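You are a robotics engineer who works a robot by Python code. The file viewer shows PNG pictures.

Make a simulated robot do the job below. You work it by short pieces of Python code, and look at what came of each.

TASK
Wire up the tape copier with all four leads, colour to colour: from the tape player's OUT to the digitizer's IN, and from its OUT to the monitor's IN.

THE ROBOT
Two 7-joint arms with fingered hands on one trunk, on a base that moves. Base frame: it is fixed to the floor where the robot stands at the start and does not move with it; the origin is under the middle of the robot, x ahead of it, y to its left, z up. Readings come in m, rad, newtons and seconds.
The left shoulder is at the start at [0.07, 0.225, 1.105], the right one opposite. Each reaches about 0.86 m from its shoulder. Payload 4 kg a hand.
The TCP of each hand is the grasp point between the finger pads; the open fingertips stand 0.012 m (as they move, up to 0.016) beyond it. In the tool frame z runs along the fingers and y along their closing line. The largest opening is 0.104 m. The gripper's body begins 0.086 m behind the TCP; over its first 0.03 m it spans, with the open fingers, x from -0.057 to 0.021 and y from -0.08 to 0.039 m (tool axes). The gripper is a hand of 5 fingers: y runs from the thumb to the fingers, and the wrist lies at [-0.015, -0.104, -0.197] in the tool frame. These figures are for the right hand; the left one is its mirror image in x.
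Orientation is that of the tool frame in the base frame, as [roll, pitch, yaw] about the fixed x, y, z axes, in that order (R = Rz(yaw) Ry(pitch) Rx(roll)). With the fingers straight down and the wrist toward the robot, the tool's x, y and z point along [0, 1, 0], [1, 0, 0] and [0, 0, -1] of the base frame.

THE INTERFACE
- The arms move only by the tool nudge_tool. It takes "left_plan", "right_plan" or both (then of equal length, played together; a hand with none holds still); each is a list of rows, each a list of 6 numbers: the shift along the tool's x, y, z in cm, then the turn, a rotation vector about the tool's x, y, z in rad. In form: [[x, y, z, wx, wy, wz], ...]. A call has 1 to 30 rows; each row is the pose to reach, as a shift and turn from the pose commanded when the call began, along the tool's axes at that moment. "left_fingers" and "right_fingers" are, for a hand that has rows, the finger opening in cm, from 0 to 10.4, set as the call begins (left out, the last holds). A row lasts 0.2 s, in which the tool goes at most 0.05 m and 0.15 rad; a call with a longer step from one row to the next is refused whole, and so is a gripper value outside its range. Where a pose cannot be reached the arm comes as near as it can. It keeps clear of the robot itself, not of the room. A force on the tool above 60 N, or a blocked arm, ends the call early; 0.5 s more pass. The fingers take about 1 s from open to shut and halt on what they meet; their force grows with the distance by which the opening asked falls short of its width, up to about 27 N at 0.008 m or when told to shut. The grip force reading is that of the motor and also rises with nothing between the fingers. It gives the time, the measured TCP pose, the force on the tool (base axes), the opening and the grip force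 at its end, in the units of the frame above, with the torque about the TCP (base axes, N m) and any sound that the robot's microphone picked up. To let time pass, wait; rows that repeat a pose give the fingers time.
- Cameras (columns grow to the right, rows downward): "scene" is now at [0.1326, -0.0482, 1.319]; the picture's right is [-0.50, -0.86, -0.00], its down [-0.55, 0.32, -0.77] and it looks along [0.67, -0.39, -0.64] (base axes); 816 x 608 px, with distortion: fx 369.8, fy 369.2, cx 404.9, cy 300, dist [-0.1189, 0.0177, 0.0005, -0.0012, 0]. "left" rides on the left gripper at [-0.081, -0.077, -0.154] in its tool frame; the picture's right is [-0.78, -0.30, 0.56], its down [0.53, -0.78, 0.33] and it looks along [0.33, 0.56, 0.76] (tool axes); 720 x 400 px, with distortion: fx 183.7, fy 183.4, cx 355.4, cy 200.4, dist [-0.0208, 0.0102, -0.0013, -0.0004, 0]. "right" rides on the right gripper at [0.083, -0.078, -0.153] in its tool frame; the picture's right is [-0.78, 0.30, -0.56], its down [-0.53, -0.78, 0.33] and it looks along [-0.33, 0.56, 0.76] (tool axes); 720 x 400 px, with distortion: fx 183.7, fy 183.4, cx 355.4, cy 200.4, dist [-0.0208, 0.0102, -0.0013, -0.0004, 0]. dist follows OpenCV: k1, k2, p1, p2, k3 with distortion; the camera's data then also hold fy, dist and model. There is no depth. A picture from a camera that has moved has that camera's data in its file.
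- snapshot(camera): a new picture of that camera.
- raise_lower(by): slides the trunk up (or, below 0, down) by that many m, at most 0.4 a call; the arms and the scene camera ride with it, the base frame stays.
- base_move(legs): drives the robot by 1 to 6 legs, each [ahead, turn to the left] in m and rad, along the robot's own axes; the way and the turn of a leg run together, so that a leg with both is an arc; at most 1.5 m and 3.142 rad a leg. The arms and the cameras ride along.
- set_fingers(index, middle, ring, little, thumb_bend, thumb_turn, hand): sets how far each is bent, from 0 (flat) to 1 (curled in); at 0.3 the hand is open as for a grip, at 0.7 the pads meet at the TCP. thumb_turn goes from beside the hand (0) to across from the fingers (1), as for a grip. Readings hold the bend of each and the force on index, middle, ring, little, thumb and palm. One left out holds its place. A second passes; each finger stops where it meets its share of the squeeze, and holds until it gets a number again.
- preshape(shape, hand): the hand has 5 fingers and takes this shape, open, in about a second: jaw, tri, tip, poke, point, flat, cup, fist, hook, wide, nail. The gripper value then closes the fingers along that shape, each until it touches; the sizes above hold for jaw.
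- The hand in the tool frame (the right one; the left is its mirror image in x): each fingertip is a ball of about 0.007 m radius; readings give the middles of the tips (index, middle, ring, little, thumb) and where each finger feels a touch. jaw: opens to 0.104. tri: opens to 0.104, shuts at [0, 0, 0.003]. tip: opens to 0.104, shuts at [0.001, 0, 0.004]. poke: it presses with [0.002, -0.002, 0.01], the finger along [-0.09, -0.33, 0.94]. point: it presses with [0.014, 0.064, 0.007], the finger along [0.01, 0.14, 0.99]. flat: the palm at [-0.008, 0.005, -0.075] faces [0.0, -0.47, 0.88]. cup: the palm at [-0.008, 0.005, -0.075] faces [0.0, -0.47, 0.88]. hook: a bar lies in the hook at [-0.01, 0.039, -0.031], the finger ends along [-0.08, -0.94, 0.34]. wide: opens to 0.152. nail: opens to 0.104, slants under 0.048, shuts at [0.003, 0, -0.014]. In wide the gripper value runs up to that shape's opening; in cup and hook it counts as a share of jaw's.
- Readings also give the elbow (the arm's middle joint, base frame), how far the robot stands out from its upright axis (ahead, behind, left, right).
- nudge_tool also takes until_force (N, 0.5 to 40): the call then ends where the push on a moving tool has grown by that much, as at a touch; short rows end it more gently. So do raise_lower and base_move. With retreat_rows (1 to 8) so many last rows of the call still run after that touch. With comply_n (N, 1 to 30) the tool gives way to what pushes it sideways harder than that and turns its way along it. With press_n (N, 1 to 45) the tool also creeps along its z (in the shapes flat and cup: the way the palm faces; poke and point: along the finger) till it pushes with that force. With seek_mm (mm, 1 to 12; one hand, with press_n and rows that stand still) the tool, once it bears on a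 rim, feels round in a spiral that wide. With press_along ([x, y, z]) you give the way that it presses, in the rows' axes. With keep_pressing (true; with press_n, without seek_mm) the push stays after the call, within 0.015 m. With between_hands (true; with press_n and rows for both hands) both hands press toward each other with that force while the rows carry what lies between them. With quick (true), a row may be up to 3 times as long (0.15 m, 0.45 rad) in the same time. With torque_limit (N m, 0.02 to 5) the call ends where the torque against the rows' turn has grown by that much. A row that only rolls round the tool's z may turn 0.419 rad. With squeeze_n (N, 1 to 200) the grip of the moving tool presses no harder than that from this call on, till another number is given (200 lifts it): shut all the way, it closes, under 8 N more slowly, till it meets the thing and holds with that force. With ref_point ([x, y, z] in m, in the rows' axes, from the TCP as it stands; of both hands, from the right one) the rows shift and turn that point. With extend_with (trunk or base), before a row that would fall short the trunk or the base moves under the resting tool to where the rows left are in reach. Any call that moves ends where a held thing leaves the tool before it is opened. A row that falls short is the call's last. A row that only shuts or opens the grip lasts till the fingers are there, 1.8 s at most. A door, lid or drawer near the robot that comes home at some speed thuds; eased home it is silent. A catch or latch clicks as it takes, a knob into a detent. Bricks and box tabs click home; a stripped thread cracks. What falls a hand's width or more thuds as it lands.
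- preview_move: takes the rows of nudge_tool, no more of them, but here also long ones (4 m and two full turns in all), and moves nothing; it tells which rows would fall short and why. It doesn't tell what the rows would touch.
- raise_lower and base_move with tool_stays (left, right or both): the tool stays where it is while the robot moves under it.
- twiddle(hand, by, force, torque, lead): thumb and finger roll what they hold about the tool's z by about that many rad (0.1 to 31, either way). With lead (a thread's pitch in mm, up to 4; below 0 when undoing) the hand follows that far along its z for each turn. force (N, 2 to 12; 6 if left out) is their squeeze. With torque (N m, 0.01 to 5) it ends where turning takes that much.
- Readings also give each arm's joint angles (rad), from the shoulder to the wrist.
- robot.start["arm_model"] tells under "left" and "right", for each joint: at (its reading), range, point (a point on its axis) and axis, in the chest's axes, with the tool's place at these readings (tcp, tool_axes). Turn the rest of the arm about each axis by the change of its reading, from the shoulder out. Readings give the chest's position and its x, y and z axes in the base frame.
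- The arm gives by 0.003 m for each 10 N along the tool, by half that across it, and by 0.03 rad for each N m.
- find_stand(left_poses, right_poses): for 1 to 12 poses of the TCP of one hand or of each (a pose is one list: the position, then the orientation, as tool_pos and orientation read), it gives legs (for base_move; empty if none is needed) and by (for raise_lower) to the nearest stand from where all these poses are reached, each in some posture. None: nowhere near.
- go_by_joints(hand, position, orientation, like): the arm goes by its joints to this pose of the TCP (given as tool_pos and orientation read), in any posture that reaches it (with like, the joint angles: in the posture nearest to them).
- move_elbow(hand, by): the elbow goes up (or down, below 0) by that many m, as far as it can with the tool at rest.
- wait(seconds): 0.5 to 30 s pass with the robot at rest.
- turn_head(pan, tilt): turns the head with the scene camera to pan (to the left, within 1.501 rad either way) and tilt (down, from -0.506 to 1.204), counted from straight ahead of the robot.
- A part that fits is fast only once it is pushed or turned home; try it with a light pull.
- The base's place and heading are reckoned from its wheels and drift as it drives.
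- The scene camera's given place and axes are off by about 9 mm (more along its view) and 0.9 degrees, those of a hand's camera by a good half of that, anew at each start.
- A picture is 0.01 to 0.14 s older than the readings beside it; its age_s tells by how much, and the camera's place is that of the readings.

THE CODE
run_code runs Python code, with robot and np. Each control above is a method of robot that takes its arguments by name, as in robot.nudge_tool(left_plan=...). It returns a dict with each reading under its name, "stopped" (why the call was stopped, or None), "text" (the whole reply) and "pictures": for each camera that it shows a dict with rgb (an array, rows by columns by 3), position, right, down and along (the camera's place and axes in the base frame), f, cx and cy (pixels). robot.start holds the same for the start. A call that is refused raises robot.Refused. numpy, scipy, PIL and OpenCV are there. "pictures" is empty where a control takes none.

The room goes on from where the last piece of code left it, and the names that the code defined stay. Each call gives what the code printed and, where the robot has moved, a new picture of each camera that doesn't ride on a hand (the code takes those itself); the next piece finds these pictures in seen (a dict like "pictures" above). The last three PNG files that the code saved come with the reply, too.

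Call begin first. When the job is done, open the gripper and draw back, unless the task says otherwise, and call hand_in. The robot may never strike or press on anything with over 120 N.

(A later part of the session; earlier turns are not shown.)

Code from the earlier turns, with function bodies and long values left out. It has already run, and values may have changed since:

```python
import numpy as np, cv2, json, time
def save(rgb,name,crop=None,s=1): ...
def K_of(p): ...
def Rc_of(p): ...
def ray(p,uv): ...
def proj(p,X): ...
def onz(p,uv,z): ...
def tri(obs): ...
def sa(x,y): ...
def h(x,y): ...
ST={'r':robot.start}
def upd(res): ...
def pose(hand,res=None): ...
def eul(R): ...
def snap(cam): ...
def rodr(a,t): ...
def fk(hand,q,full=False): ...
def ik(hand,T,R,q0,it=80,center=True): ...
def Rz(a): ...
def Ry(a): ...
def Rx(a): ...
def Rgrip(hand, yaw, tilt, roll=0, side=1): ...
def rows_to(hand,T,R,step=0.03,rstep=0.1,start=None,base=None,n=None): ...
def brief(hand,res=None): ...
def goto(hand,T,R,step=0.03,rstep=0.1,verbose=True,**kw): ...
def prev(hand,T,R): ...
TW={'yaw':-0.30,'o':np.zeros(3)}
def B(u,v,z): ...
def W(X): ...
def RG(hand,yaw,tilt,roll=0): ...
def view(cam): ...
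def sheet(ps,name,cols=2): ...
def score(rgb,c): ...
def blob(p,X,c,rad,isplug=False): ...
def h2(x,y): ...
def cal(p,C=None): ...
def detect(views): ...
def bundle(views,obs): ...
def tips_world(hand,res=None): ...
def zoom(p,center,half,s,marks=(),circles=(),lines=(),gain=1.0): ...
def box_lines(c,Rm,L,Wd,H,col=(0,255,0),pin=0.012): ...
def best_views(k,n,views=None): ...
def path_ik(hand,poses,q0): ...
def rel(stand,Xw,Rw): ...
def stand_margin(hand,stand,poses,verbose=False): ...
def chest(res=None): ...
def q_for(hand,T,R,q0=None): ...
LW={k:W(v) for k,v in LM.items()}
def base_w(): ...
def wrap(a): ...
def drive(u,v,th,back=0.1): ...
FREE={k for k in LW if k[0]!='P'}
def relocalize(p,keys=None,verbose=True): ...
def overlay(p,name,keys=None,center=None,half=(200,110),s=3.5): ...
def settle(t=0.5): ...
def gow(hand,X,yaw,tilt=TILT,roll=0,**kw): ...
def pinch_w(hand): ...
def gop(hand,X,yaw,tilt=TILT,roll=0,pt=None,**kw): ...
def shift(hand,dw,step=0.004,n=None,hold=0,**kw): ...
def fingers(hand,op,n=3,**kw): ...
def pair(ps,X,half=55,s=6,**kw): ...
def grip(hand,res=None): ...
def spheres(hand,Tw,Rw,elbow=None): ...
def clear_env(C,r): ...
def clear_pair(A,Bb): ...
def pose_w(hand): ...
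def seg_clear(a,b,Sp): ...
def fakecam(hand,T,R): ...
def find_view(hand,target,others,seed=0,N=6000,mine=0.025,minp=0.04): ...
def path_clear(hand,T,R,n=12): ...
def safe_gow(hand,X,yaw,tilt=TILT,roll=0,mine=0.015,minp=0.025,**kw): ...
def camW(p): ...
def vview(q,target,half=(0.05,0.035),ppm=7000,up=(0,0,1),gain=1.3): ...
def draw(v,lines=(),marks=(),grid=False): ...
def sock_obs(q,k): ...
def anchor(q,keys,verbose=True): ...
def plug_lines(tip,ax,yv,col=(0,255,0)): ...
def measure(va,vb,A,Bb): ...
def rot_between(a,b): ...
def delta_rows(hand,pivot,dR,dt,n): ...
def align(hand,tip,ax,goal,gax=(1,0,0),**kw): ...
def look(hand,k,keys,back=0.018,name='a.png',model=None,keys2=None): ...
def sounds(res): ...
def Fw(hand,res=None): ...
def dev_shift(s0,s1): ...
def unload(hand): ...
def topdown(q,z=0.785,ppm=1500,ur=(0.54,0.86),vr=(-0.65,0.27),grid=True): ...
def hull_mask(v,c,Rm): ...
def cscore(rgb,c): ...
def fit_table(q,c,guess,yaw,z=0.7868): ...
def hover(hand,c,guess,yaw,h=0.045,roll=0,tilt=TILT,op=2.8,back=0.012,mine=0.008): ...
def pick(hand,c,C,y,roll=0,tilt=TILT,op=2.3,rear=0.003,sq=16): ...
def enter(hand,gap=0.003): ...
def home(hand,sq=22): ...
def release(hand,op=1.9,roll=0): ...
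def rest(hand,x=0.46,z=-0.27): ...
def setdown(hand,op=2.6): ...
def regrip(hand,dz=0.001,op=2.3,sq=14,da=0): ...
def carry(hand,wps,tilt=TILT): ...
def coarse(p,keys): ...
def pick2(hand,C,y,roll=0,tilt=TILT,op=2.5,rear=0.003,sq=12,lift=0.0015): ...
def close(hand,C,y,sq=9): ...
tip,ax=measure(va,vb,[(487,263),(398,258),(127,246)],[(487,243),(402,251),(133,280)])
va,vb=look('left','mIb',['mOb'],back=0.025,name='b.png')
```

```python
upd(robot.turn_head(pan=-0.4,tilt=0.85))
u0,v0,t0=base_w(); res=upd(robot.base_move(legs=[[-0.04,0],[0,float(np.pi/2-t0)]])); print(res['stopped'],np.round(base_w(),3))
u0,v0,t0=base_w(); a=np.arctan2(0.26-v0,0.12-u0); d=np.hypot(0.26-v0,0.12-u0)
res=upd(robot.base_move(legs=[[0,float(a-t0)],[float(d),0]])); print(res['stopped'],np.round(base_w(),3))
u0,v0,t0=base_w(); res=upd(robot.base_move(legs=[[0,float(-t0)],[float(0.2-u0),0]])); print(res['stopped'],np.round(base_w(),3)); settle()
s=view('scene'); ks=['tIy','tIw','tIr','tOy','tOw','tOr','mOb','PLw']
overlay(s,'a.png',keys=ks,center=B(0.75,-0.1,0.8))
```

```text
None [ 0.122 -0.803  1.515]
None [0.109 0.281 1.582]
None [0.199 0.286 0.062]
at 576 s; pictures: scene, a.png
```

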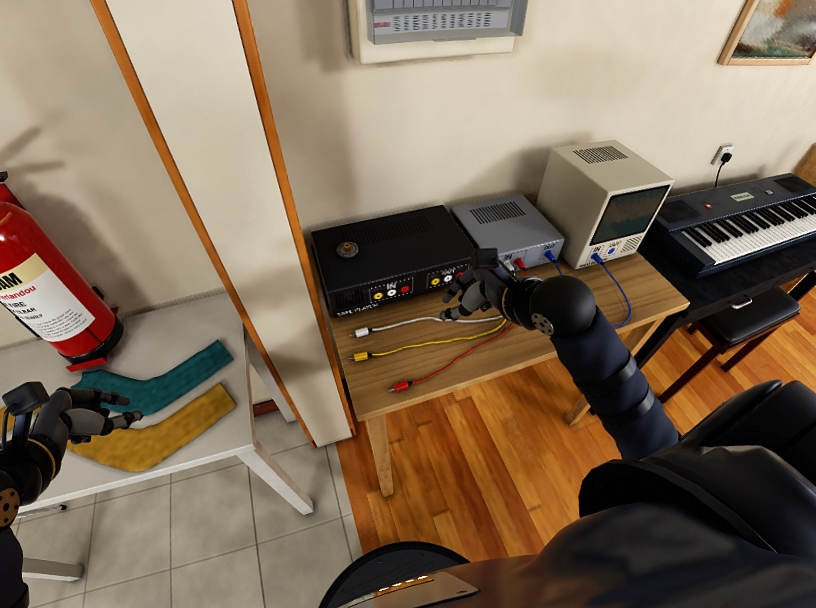

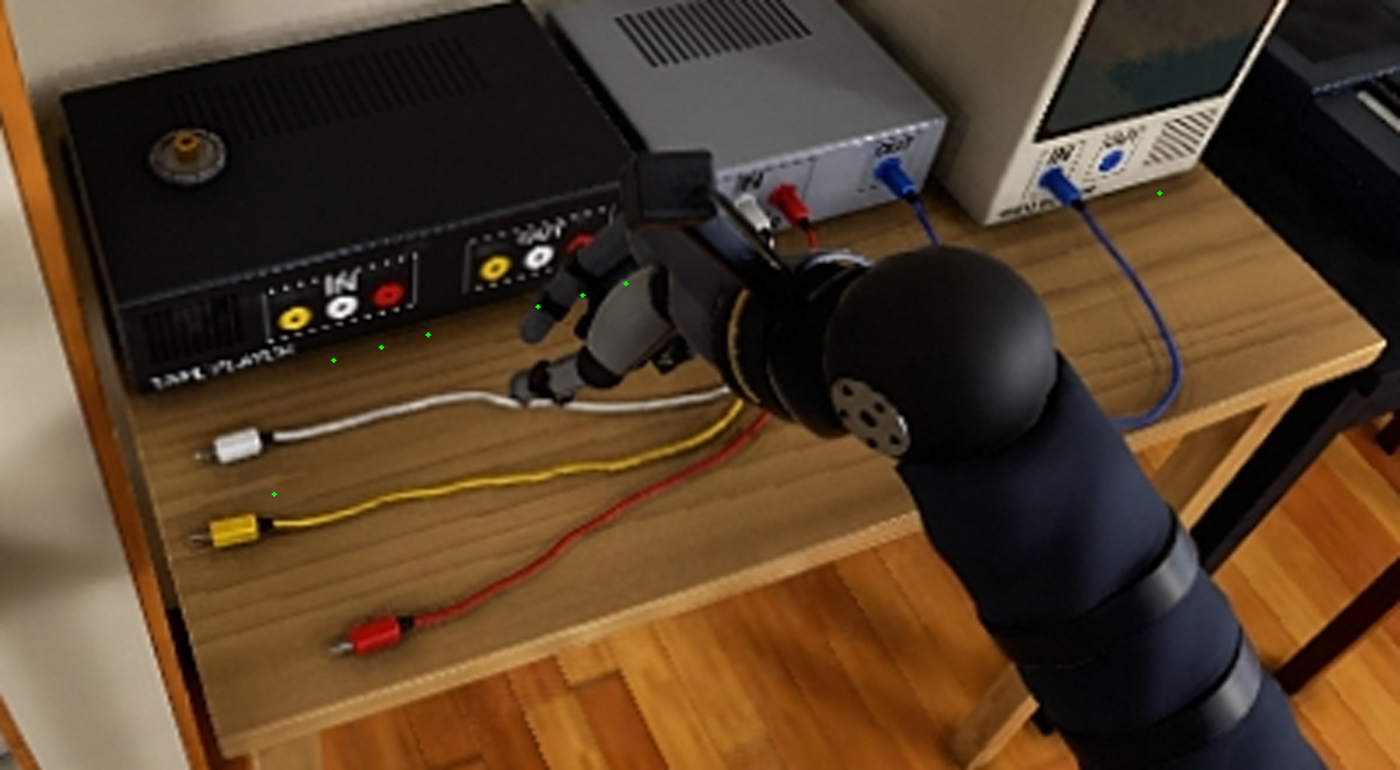

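```python
def s35(x,y): 
    x0,y0,s_=ST['zoom']; return np.array([(x+.5)/s_-.5+x0,(y+.5)/s_-.5+y0])
d=onz(cal(s),s35(294,317),0.8235)-B(*LW['tIy']); print(d); TW['o']=TW['o']+[d[0],d[1],0]
relocalize(s,keys=['tIy','tIw','tIr','tOy','tOw','mOb']); print(np.round(base_w(),3))
q=camW(s); save(topdown(q,vr=(-0.5,0.3)),'b.png')
g=onz(q,s35(375,633),0.787); print(g)
safe_gow('right',(0.62,0.10,0.92),1.6,step=0.02)
C,y=hover('right','r',g,1.8); brief('right')
```

```text
[0.0449 0.0012 0.    ]
6 shift [-1.3  0.1  0. ] yaw -0.2688 res 0.18 0.72
6 shift [0. 0. 0.] yaw -0.2688 res 0.18 0.72
6 shift [0. 0. 0.] yaw -0.2688 res 0.18 0.72
[0.159 0.272 0.063]
[0.6189 0.1409 0.787 ]
clear (np.float64(0.127), np.float64(0.386))
right err mm [0.7 0.8 1.9] rad [ 0.    -0.003 -0.002] F [0.1, -0.4, 0.7] stopped None
clear (np.float64(0.041), np.float64(0.395))
right err mm [-1.5  0.3 -0.3] rad [-0.002 -0.    -0.001] F [-0.3, 0.5, 0.1] stopped None
plug [0.6179 0.1404 0.7868] yaw 1.721 fill 0.95
right pos [0.7195, -0.0736, 0.8354] F [-0.2, -0.2, -0.4] open 0.0287 ff [0.1, 0.0, 0.0, 0.0, 0.1, 0.1] q [-0.115, 0.691, -0.208, 1.881, 1.155, -0.822, 0.208] elb [0.3018, -0.2349, 0.9997] stopped None
at 581 s; pictures: scene, b.png, a.png
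```

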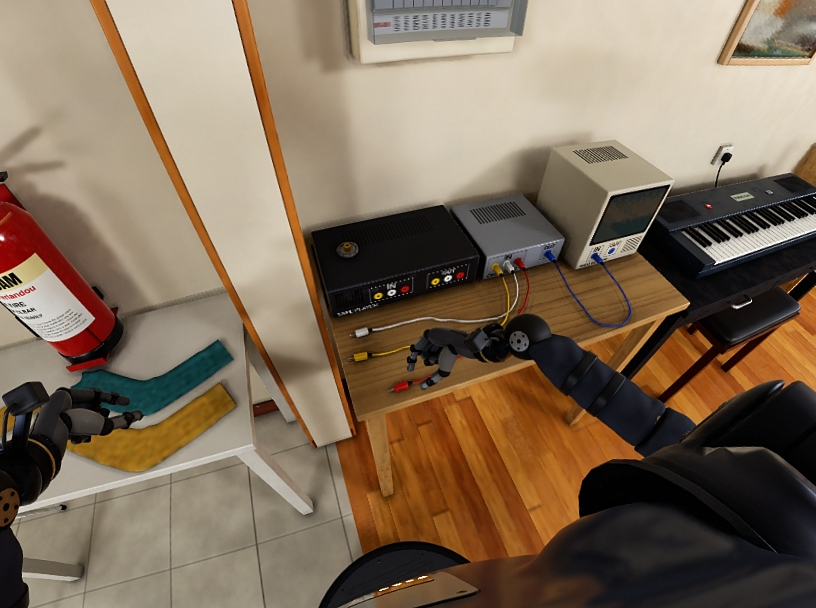

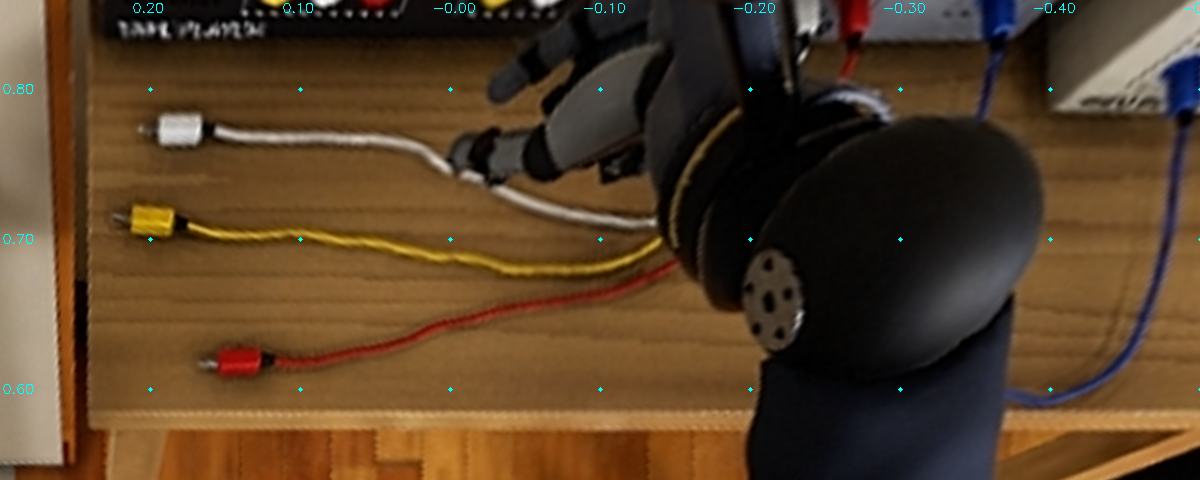

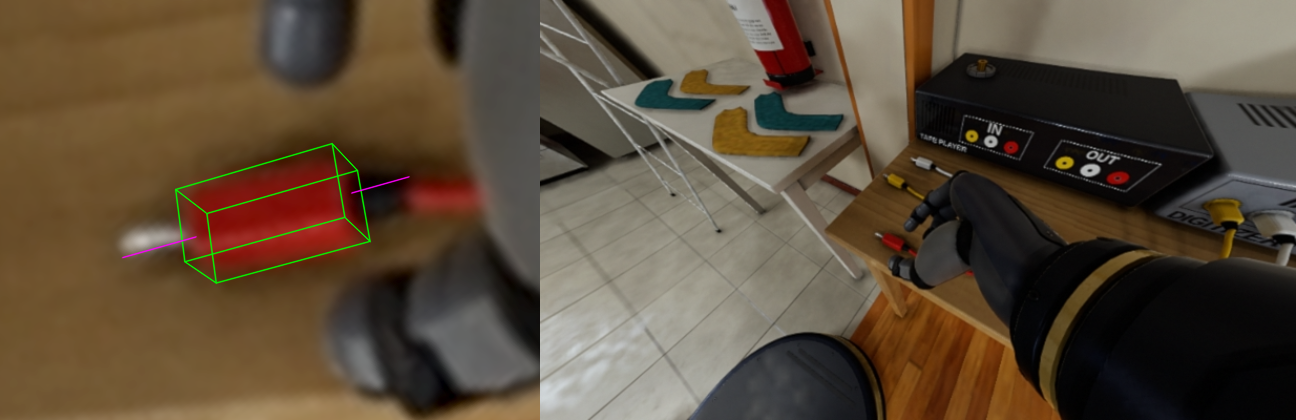

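```python
pick2('right',C,1.63,lift=0.0003,rear=0.0025)
if pinch_w('right')[2]<0.793: close('right',C,1.63,sq=9)
```

```text
touch at [0.6199 0.1385 0.7907] [None, None, None, None, [-0.0045, -0.0219, 0.0116]] [0.1, 0.1, 0.0, 0.0, 0.7, 0.0] True
[0.6202 0.1392 0.7901]
right open 0.0057 gf 4.2 ff [5.2, 0.0, 0.0, 0.1, 6.6, 0.0] tips [0.0015, 0.0086, 0.0053] [0.0005, -0.0149, 0.0027] touch [[0.0008, 0.0036, 0.0048], None, None, None, [-0.0006, -0.0106, 0.005]] F [0.1, 0.1, 1.4] stopped None
at 593 s; pictures: scene, a.png
```

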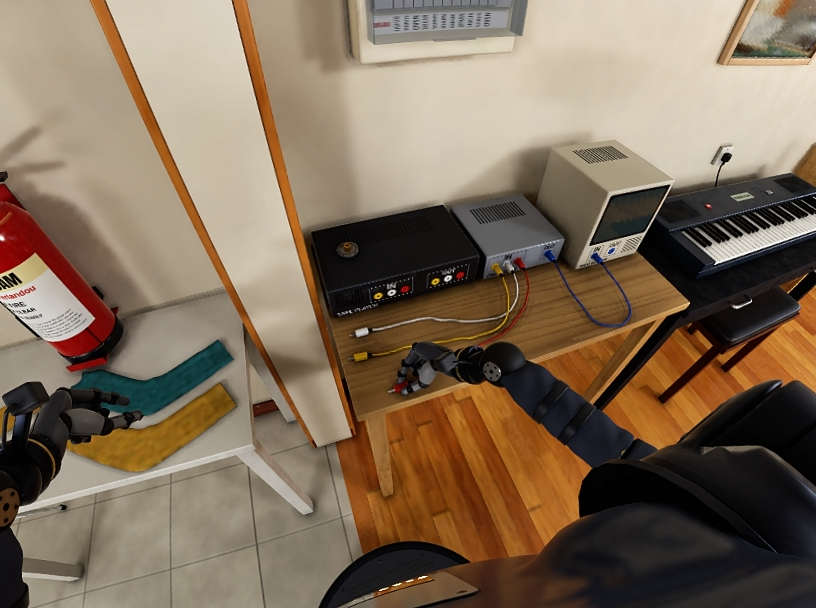

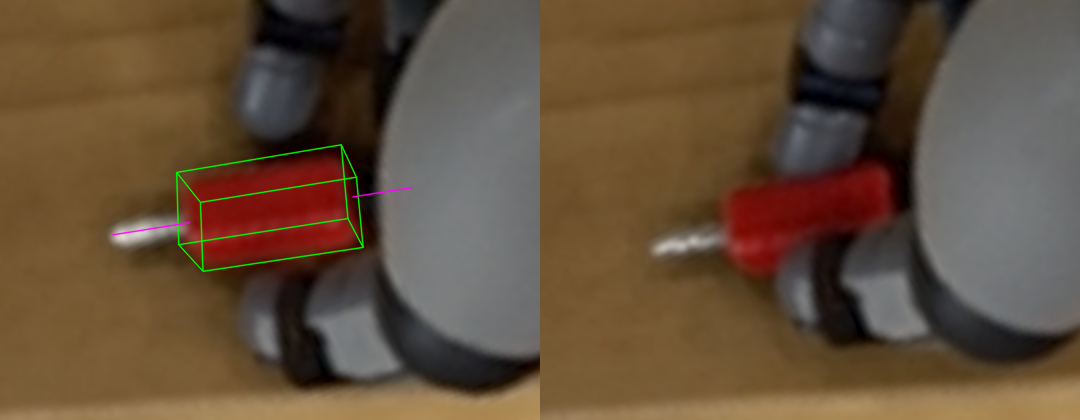

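```python
shift('right',(0.003,-0.005,0.05),step=0.008); grip('right')
ok=carry('right',[((0.67,0.07,0.855),1.15,0),((0.73,-0.025,0.855),0.5,0),((0.768,-0.078,0.842),0,0),((0.782,-0.081,0.827),0,0)]); brief('right')
T=np.array([0.585,0.165,0.875]); ytr=(-0.78,0.3,-1.42)
qf=fakecam('left',T,Rgrip('left',*ytr)); print(qf['position'],proj(qf,[LW['tOr'],LW['tOy'],LW['tOr']-[0.07,0,0]]))
safe_gow('left',(0.57,0.35,0.96),-0.9,0.5,-0.7,step=0.02,rstep=0.08)
safe_gow('left',T,*ytr,step=0.02,rstep=0.08); settle(); brief('left')
TK=['tOy','tOw','tOr']
va,vb=look('right','tOr',TK,back=0.033)
```

```text
right open 0.0056 gf 4.0 ff [4.7, 0.0, 0.1, 0.0, 4.6, 0.1] tips [0.0015, 0.0086, 0.0053] [0.0005, -0.0149, 0.0027] touch [[0.0008, 0.004, 0.0051], None, None, None, [0.0005, -0.0082, 0.0031]] F [0.2, -0.3, 1.1] stopped None
clear (np.float64(0.049), np.float64(0.382)) right err mm [-1.2 -0.1 -0.5] rad [-0.001 -0.002 -0.   ] F [-0.5, 0.4, -0.3] stopped None
clear (np.float64(0.064), np.float64(0.403)) right err mm [-0.5 -0.2  0.9] rad [-0.008  0.002 -0.005] F [0.6, 0.0, -0.8] stopped None
clear (np.float64(0.051), np.float64(0.449)) right err mm [ 1.2  1.2 -0.5] rad [0.006 0.002 0.005] F [-0.3, 0.3, 0.1] stopped None
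clear (np.float64(0.036), np.float64(0.448)) right err mm [ 0.6 -0.5  1.5] rad [ 0.001 -0.007  0.002] F [-0.1, 0.5, -0.3] stopped None
right open 0.0053 gf 4.0 ff [4.6, 0.0, 0.1, 0.0, 4.6, 0.1] tips [0.0015, 0.0086, 0.0053] [0.0008, -0.0149, 0.003] touch [[0.001, 0.0045, 0.0052], None, None, None, [0.0009, -0.0093, 0.0036]] F [1.1, 0.3, -0.2] stopped None
right pos [0.8355, -0.3057, 0.8285] F [1.1, 0.3, -0.2] open 0.0053 ff [4.6, 0.0, 0.1, 0.0, 4.6, 0.1] q [0.237, 0.22, -0.084, 1.51, -0.529, -1.276, 1.983] elb [0.4335, -0.1238, 0.949] stopped None
[0.7201 0.2468 0.9695] [[666.5897  52.3636]
 [658.515   12.5361]
 [574.8166 125.4866]]
clear (np.float64(0.195), np.float64(0.26))
left err mm [-0.5 -0.2  0.3] rad [-0.006  0.002 -0.   ] F [-0.6, -0.1, 0.6] stopped None
clear (np.float64(0.046), np.float64(0.1))
left err mm [-1.1  2.  -4.5] rad [ 0.005 -0.008 -0.002] F [0.3, -0.7, 1.1] stopped None
left pos [0.7152, -0.0191, 0.879] F [0.5, -1.0, 0.0] open 0.0202 ff [0.1, 0.1, 0.0, 0.1, 0.1, 0.0] q [0.569, 0.061, -0.78, 1.321, 1.197, -1.496, 1.768] elb [0.6366, 0.3703, 0.9847] stopped None
[('tOy', [0.0, -3.2], 0.94), ('tOw', [-0.4, -2.3], 0.98), ('tOr', [-1.0, -2.4], 0.93)]
 rot [ 0.0015 -0.007  -0.0041]
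[('tOy', [-4.6, 0.2], 0.94), ('tOw', [-4.2, 0.5], 0.97), ('tOr', [-4.9, 0.3], 0.94)]
 rot [ 0.0065 -0.0002  0.0039]
at 609 s; pictures: scene, a.png
```

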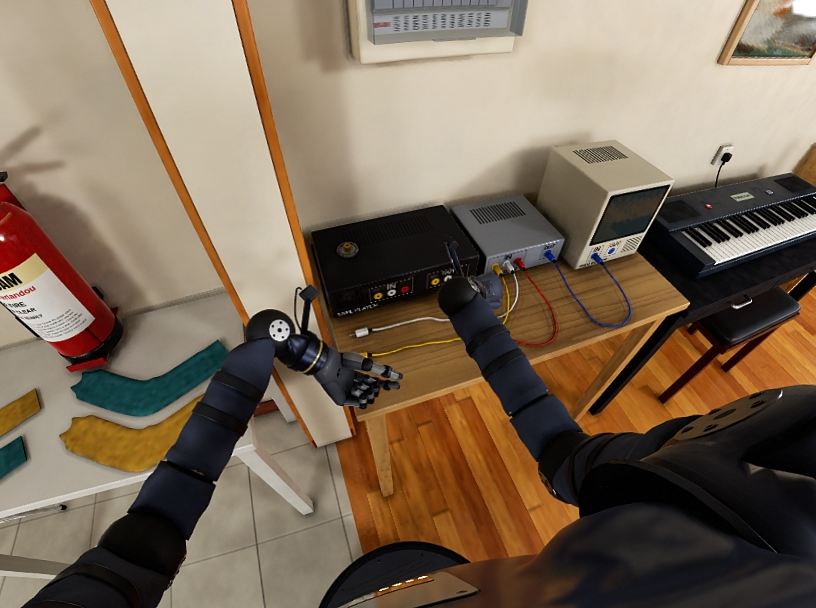

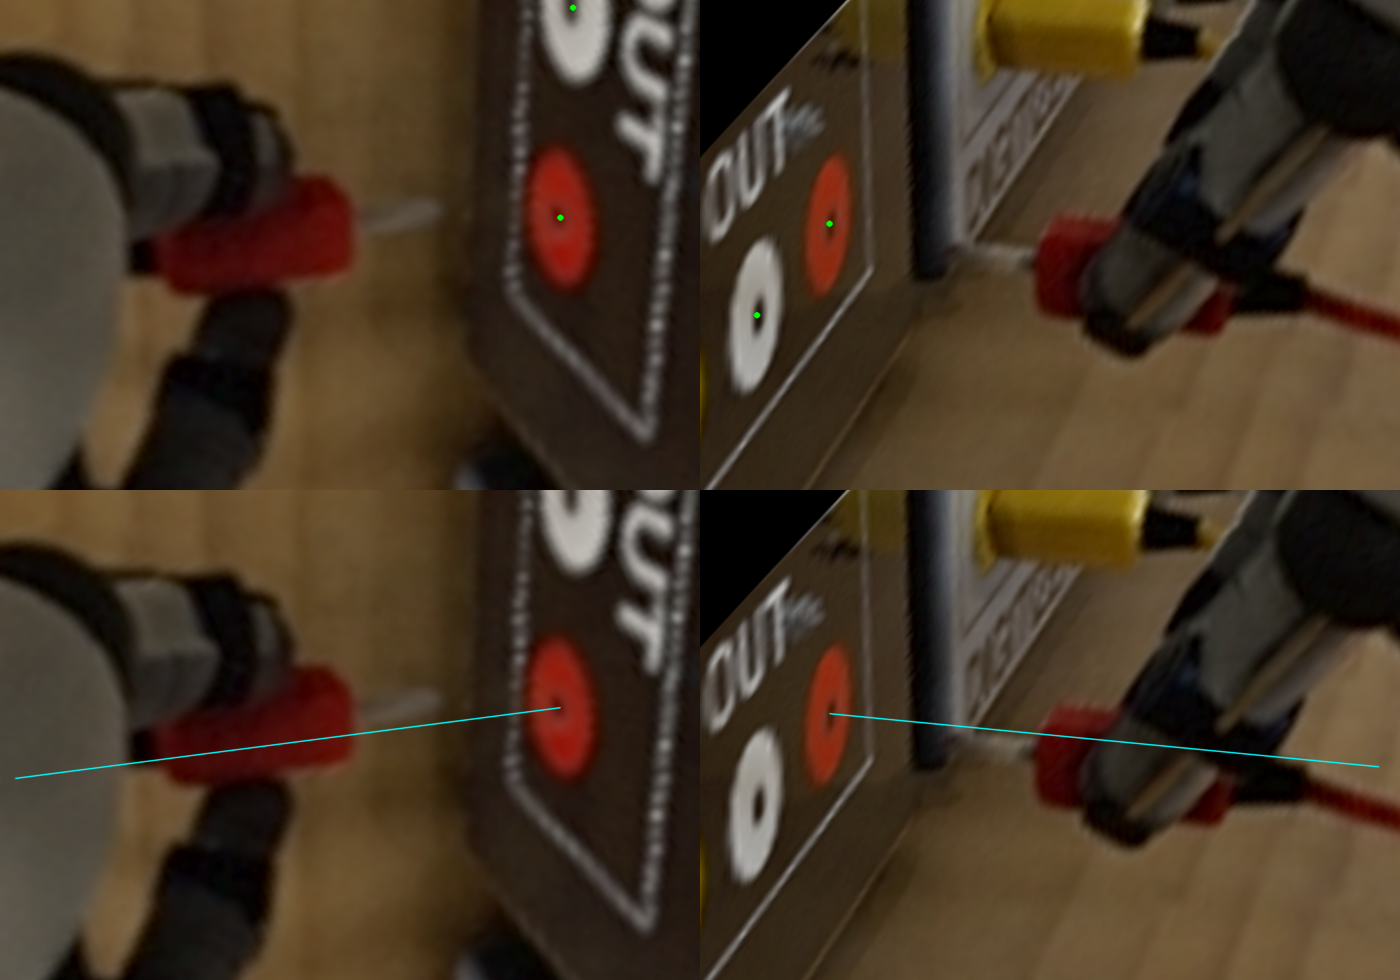

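```python
tip,ax=measure(va,vb,[(441,209),(354,223),(90,264)],[(246,254),(335,262),(605,292)])
print(tip-LW['tOr'])
align('right',tip,ax,LW['tOr']-[0.005,0,0],until_force=4); grip('right')
va,vb=look('right','tOr',['tOr','tOw'],back=0.025)
```

```text
[ 0.8132 -0.0777  0.8218] [array([-0.1,  0. ]), array([-0.1, -0. ])]
[ 0.8001 -0.0783  0.8216] [array([ 0.9, -0.1]), array([0.9, 0.3])]
[ 0.762  -0.0801  0.8203] [array([-1.8,  0.3]), array([-1.8, -0.2])]
len 0.051330533306317525
yaw 0.046 pitch 0.029
[-0.0184  0.003  -0.0017]
right open 0.0053 gf 4.2 ff [4.6, 0.0, 0.0, 0.0, 4.6, 0.0] tips [0.0015, 0.0086, 0.0053] [0.0002, -0.0146, 0.0035] touch [[0.0007, 0.0047, 0.005], None, None, None, [0.0012, -0.0089, 0.0024]] F [-1.4, 0.6, -0.8] stopped None
[('tOr', [0.4, -1.5], 0.91), ('tOw', [1.4, -1.7], 0.96)]
 rot [-0.0057 -0.003  -0.0029]
[('tOr', [-4.8, 0.2], 0.95), ('tOw', [-3.6, 0.3], 0.98)]
 rot [0.0051 0.0007 0.0037]
at 611 s; pictures: scene, a.png
```

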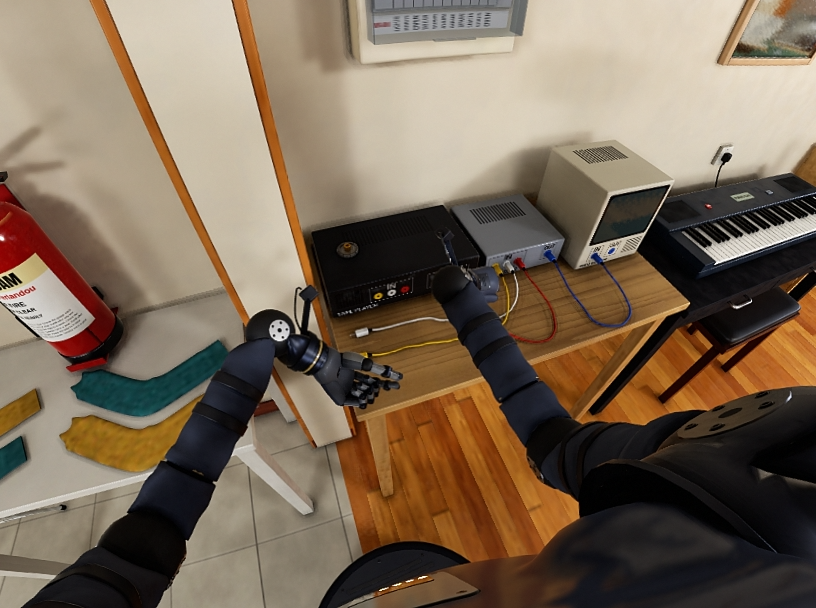

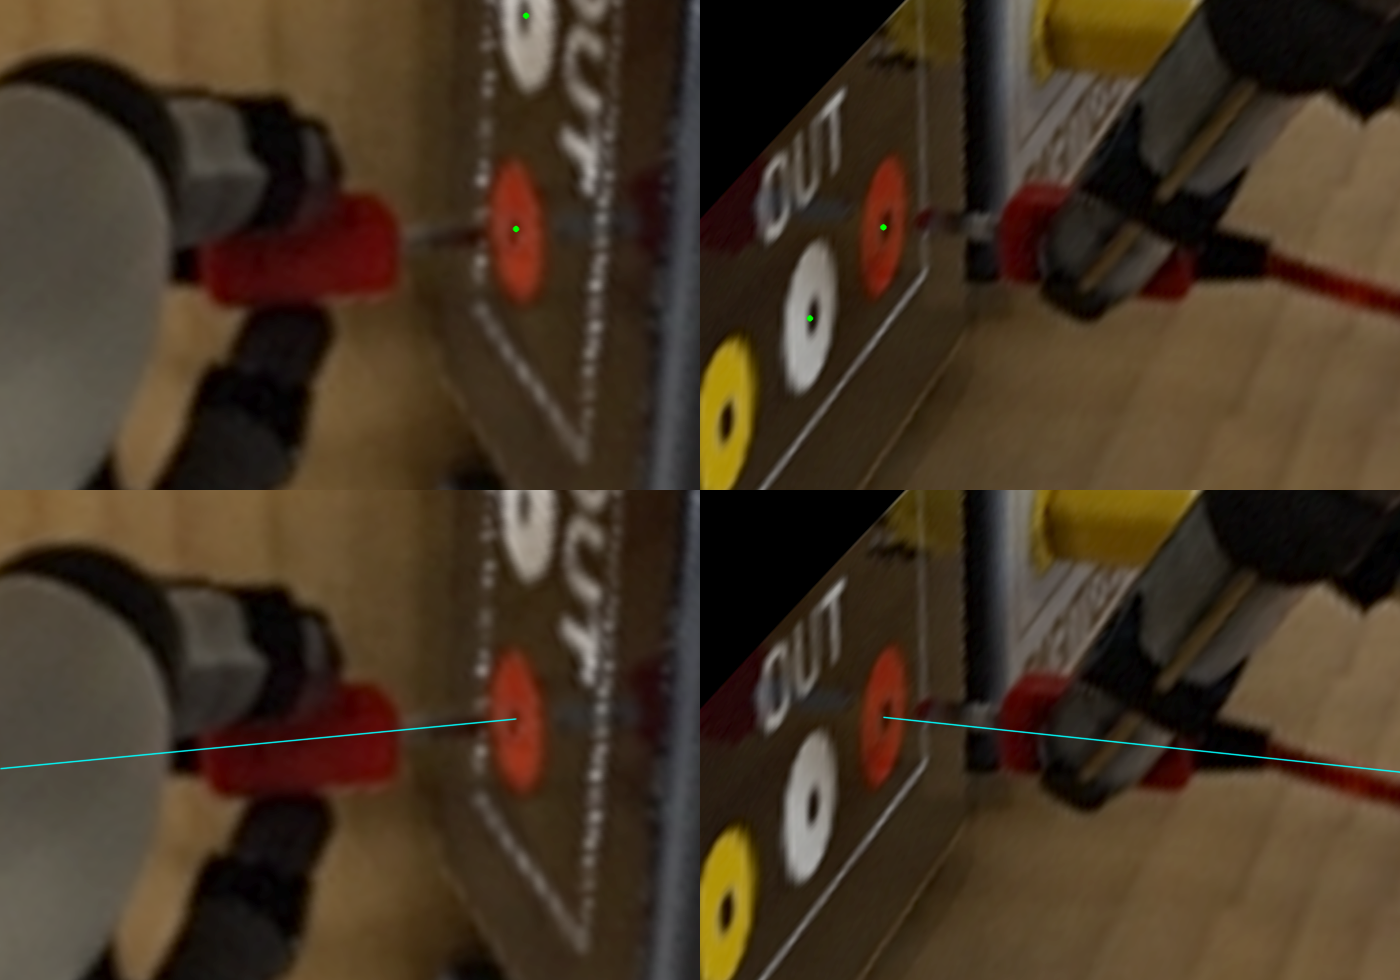

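```python
tip,ax=measure(va,vb,[(486,234),(400,241),(135,270)],[(215,221),(300,227),(568,260)])
print(tip-LW['tOr'])
align('right',tip,ax,LW['tOr']-[0.003,0,0],until_force=4)
d=enter('right'); grip('right')
va,vb=look('right','tOr',['tOw','tOy'],back=0.025)
```

```text
[ 0.8267 -0.0804  0.8251] [array([ 0.2, -0. ]), array([0.2, 0.1])]
[ 0.8137 -0.0799  0.8258] [array([ 0.8, -0.2]), array([0.8, 0.2])]
[ 0.7756 -0.0811  0.8245] [array([-3.3,  0.8]), array([-3.3, -0.1])]
len 0.05103690600238692
yaw 0.013 pitch 0.012
[-0.005   0.0003  0.0016]
entered mm 6.5 [ 9.5  1.  -1.5] [-1.2 -0.   0.2] True []
right open 0.0037 gf 4.0 ff [4.9, 0.0, 0.0, 0.1, 4.4, 0.0] tips [0.0015, 0.0086, 0.0053] [0.0, -0.0143, 0.0029] touch [[0.0008, 0.0051, 0.0053], None, None, None, [-0.0004, -0.008, 0.004]] F [-1.3, 0.4, -0.5] stopped None
[('tOw', [0.8, -3.2], 0.93)]
 rot [-0.0078 -0.0043 -0.0011]
[('tOw', [-3.6, 0.3], 0.98), ('tOy', [-4.4, 0.2], 0.95)]
 rot [ 0.006  -0.0001  0.0038]
at 616 s; pictures: scene, a.png
```

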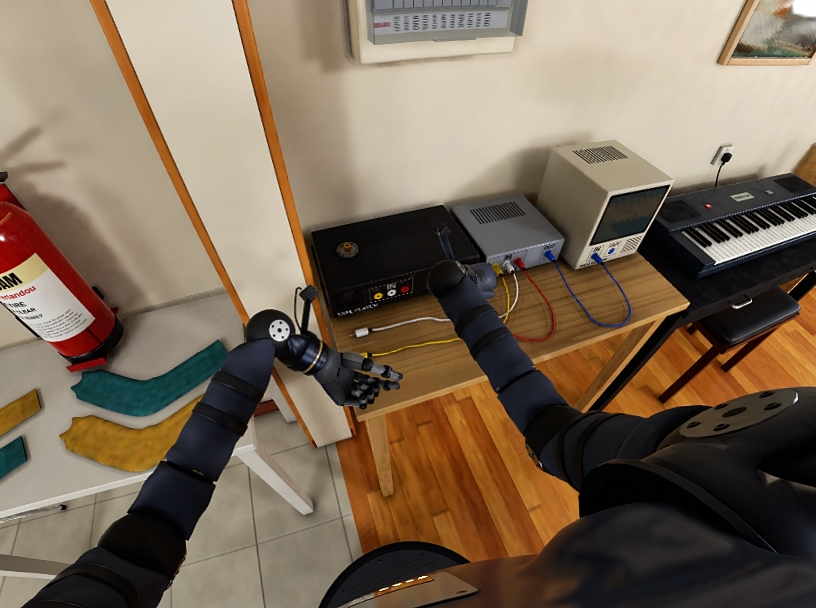

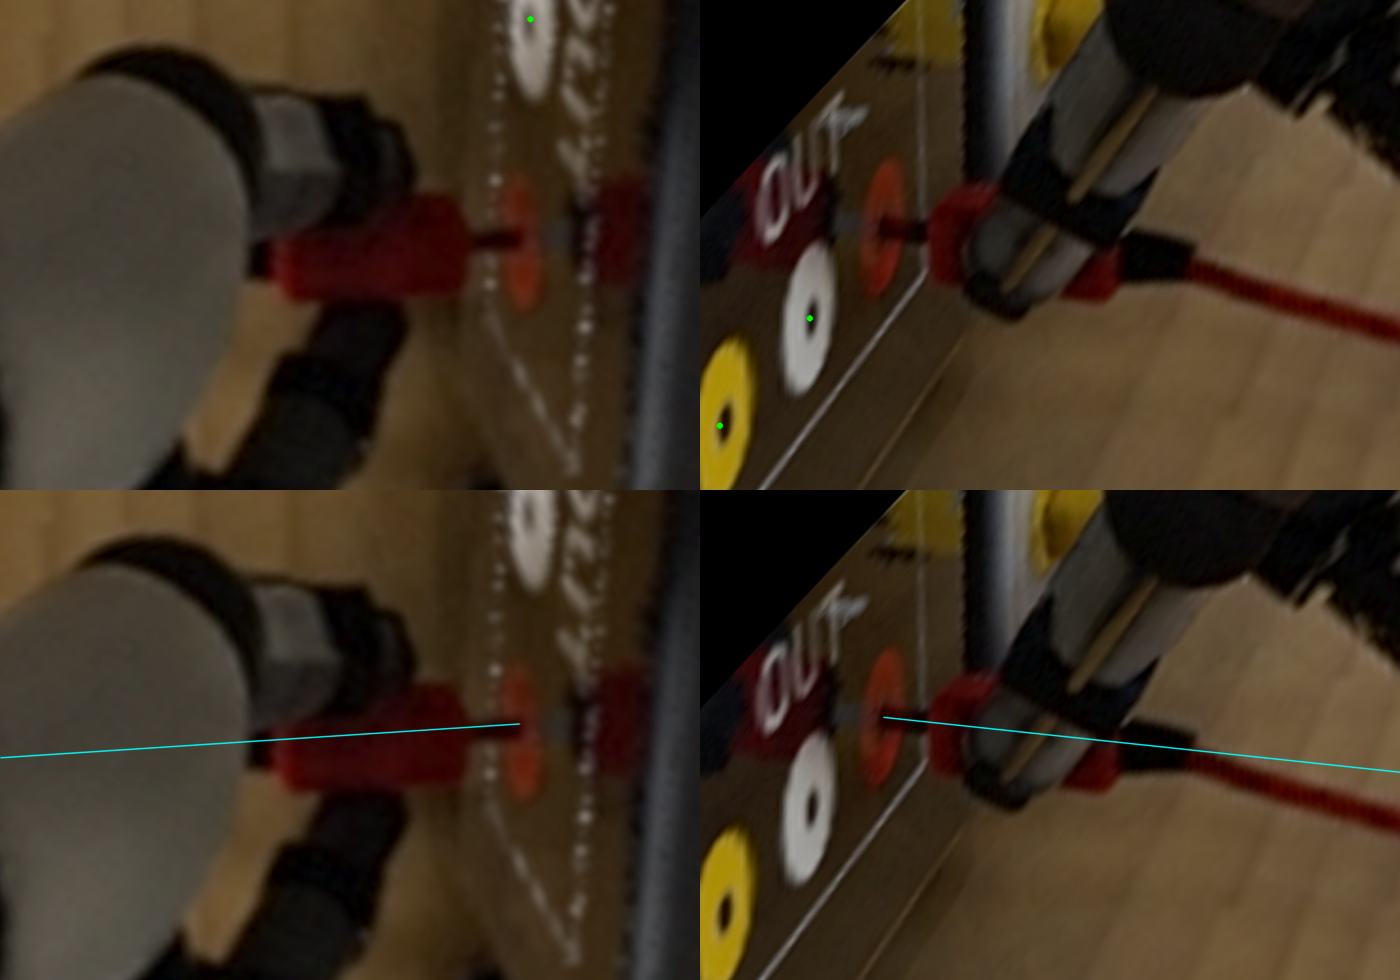

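```python
def prepush(hand):
    for i in range(2):
        res=shift(hand,(0.003,0,0),step=0.001,hold=2,until_force=8,squeeze_n=12); print(sounds(res),((pinch_w(hand)-ST['p0'])*1000).round(1),Fw(hand)); grip(hand)
    return abs(ST['r'][hand+'_fingertips'][0][0])<0.004
if prepush('right'): print(home('right',sq=20))
va,vb=look('right','tOr',['tOw','tOy'],back=0.025)
```

```text
[] [11.   1.1 -2.5] [-3.1 -0.7 -0.2]
right open 0.0057 gf 11.4 ff [12.4, 0.0, 0.0, 0.0, 11.7, 0.0] tips [0.0015, 0.0086, 0.0053] [0.0, -0.0143, 0.0029] touch [[0.0008, 0.0046, 0.0041], None, None, None, [-0.0008, -0.0076, 0.0028]] F [-2.2, 0.8, 1.1] stopped None
[] [13.  -0.5 -1.3] [-5.2  0.2  0.6]
right open 0.0056 gf 12.6 ff [12.3, 0.1, 0.0, 0.1, 11.8, 0.1] tips [0.0015, 0.0086, 0.0053] [0.0002, -0.0129, 0.003] touch [[0.0011, 0.0055, 0.0049], None, None, None, [-0.0005, -0.0077, 0.0027]] F [-5.8, 0.2, 0.4] stopped None
right open 0.0041 gf 19.4 ff [20.2, 0.0, 0.2, 0.0, 19.7, 0.1] tips [0.0015, 0.0086, 0.0053] [0.0002, -0.0129, 0.003] touch [[0.0006, 0.0059, 0.0041], None, None, None, [0.001, -0.008, 0.0027]] F [-5.5, 0.7, 1.0] stopped None
[] depth 11.6 [-9.1 -0.5  0.6] None
['heard: snap'] depth 15.1 [-7.8 -1.   0.4] None
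[] depth 15.7 [-9.2 -0.7  0. ] None
[] depth 16.1 [-12.4  -0.8  -0.5] None
right open 0.004 gf 20.0 ff [20.9, 0.0, 0.0, 0.1, 20.3, 0.0] tips [0.0015, 0.0086, 0.0053] [-0.0001, -0.0131, 0.0021] touch [[0.0008, 0.0051, 0.006], None, None, None, [0.0, -0.0073, 0.003]] F [-11.8, 2.9, -0.2] stopped None
True
[('tOw', [0.6, -5.2], 0.92)]
 rot [-0.0096 -0.0058 -0.0006]
[('tOw', [2.7, 2.0], 0.97), ('tOy', [1.4, 1.9], 0.97)]
 rot [ 0.0021  0.0021 -0.0018]
at 624 s; pictures: scene, a.png
```

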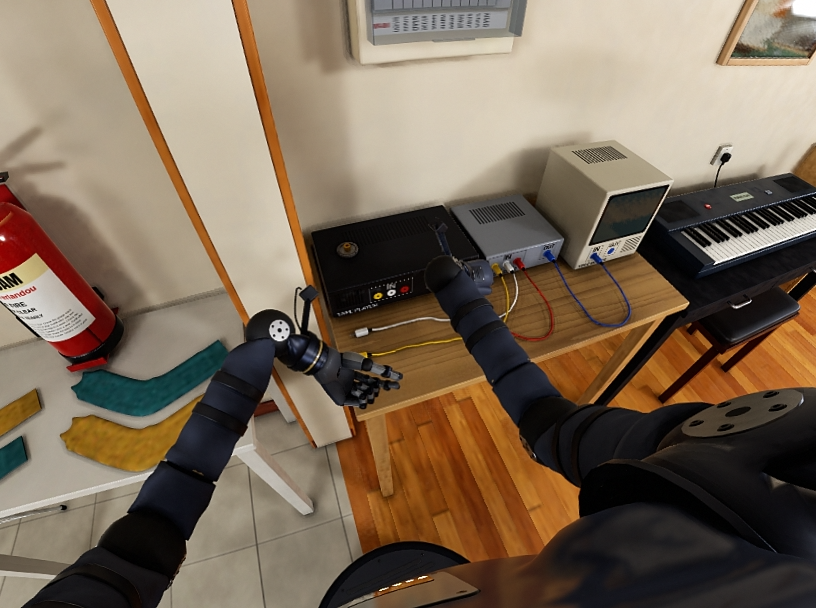

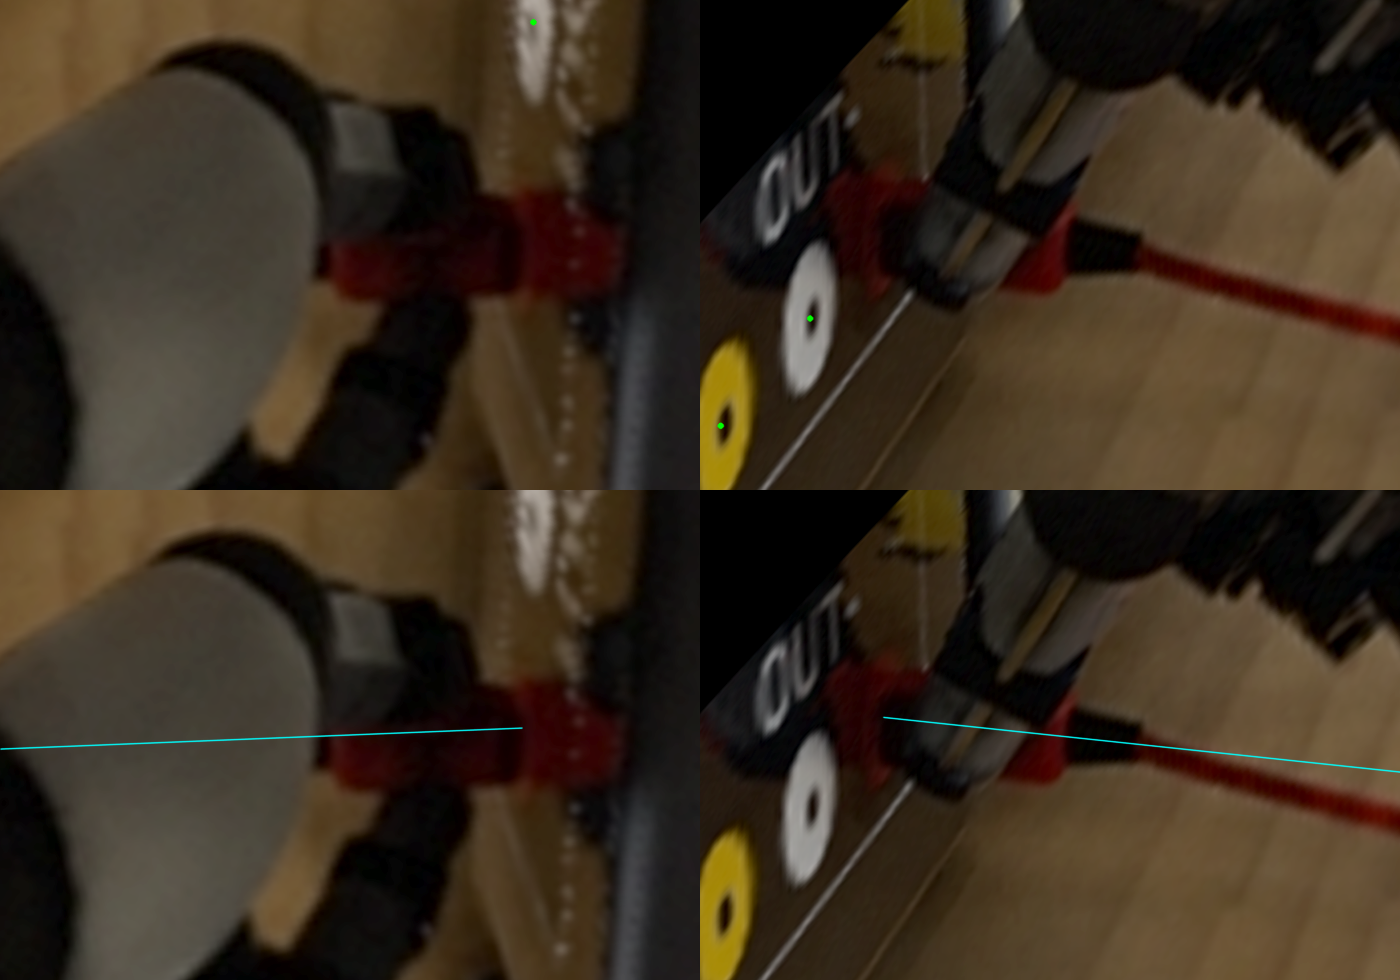

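```python
release('right',op=2.0); FREE.discard('tOr')
va,vb=look('right','tOr',['tOw','tOy'],back=0.025,name='b.png')
safe_gow('left',(0.55,0.38,0.96),-0.9,0.5,-0.7,step=0.02,rstep=0.08)
safe_gow('right',(0.72,0.08,0.90),1.0,step=0.02)
C,y=hover('right','w',(0.772,0.181),1.57,roll=-0.06,op=2.8); brief('right')
```

```text
unload [-12.3  -0.6  -0. ]
unload [-6.9 -1.9  0.2]
unload [-2.6 -2.  -1.7]
unload [-1.6 -0.7 -1.9]
unload [ 0.3 -0.8 -2.3]
right open 0.0205 gf 0.0 ff [0.0, 0.0, 0.0, 0.1, 0.0, 0.0] tips [-0.0004, 0.0172, 0.0042] [0.0008, -0.0188, 0.0037] touch None F [-0.7, 0.3, -0.1] stopped None
None []
None []
[('tOw', [0.4, -1.4], 0.96)]
 rot [-0.0023 -0.0016 -0.0004]
[('tOw', [-2.4, 1.8], 0.98), ('tOy', [-3.1, 1.3], 0.95)]
 rot [0.008  0.0004 0.0021]
clear (np.float64(0.049), np.float64(0.129))
left err mm [ 1.2  0.3 -1.7] rad [-0.003  0.001  0.004] F [-0.2, 0.2, -0.3] stopped None
clear (np.float64(0.047), np.float64(0.256))
right err mm [ 0.4 -0.2 -0.8] rad [ 0.001 -0.007  0.004] F [0.3, 0.2, -0.7] stopped None
clear (np.float64(0.032), np.float64(0.225))
right err mm [-2.1  0.   0.1] rad [ 0.001  0.001 -0.007] F [0.4, 0.3, 0.3] stopped None
plug [0.772  0.1794 0.7868] yaw 1.545 fill 0.79
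right pos [0.87, -0.0692, 0.8352] F [-0.1, -0.9, -0.2] open 0.0278 ff [0.0, 0.0, 0.0, 0.0, 0.0, 0.0] q [0.363, 0.632, -0.63, 1.555, 0.864, -0.599, 0.67] elb [0.4258, -0.2368, 1.004] stopped None
at 644 s; pictures: scene, b.png, a.png
```

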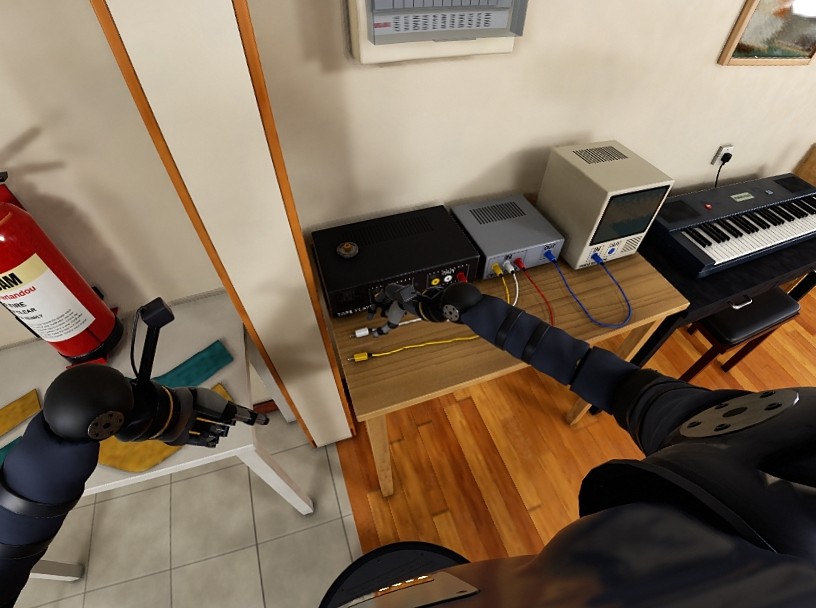

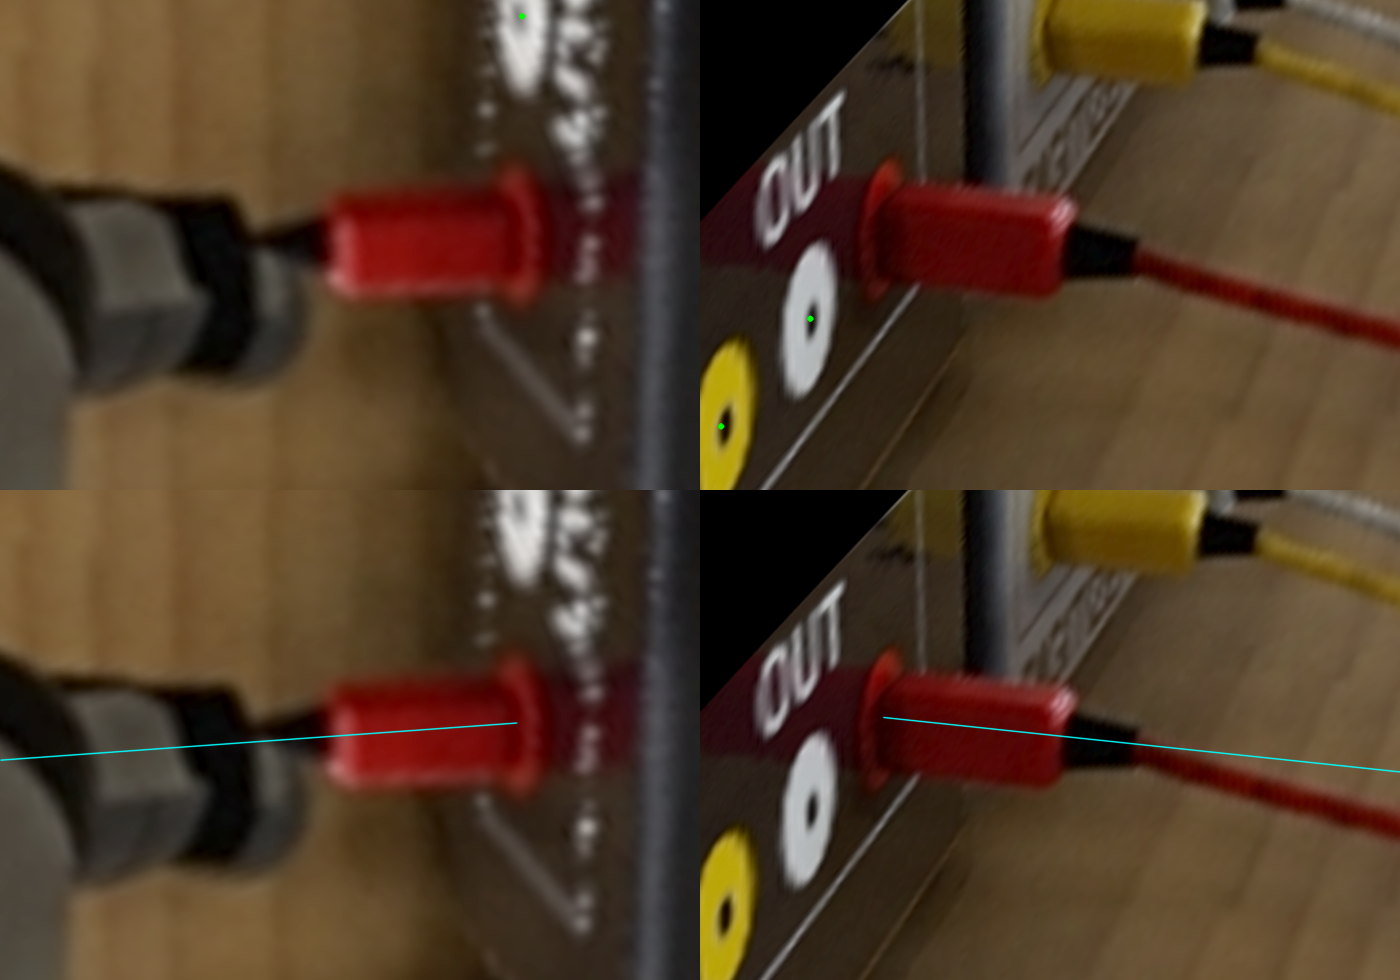

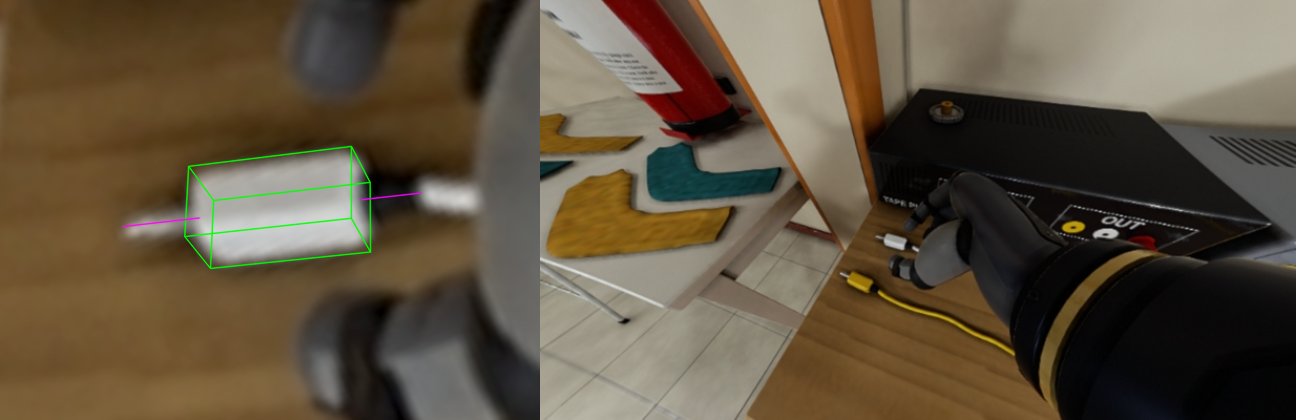

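```python
pick2('right',C,1.56,roll=-0.06,lift=0.0003,rear=0.003)
if pinch_w('right')[2]<0.793: close('right',C,1.56,sq=9)
```

```text
touch at [0.7713 0.1773 0.7909] [None, None, None, None, [-0.0051, -0.0224, 0.0122]] [0.0, 0.1, 0.1, 0.0, 2.1, 0.0] True
[0.7725 0.175  0.7906]
right open 0.0093 gf 4.3 ff [4.0, 0.1, 0.1, 0.0, 4.0, 0.0] tips [0.0007, 0.0108, 0.0044] [0.0002, -0.0129, 0.0031] touch [[0.0011, 0.0066, 0.0034], None, None, None, [0.0005, -0.0074, 0.0033]] F [0.9, 0.6, 0.4] stopped None
at 656 s; pictures: scene, a.png
```

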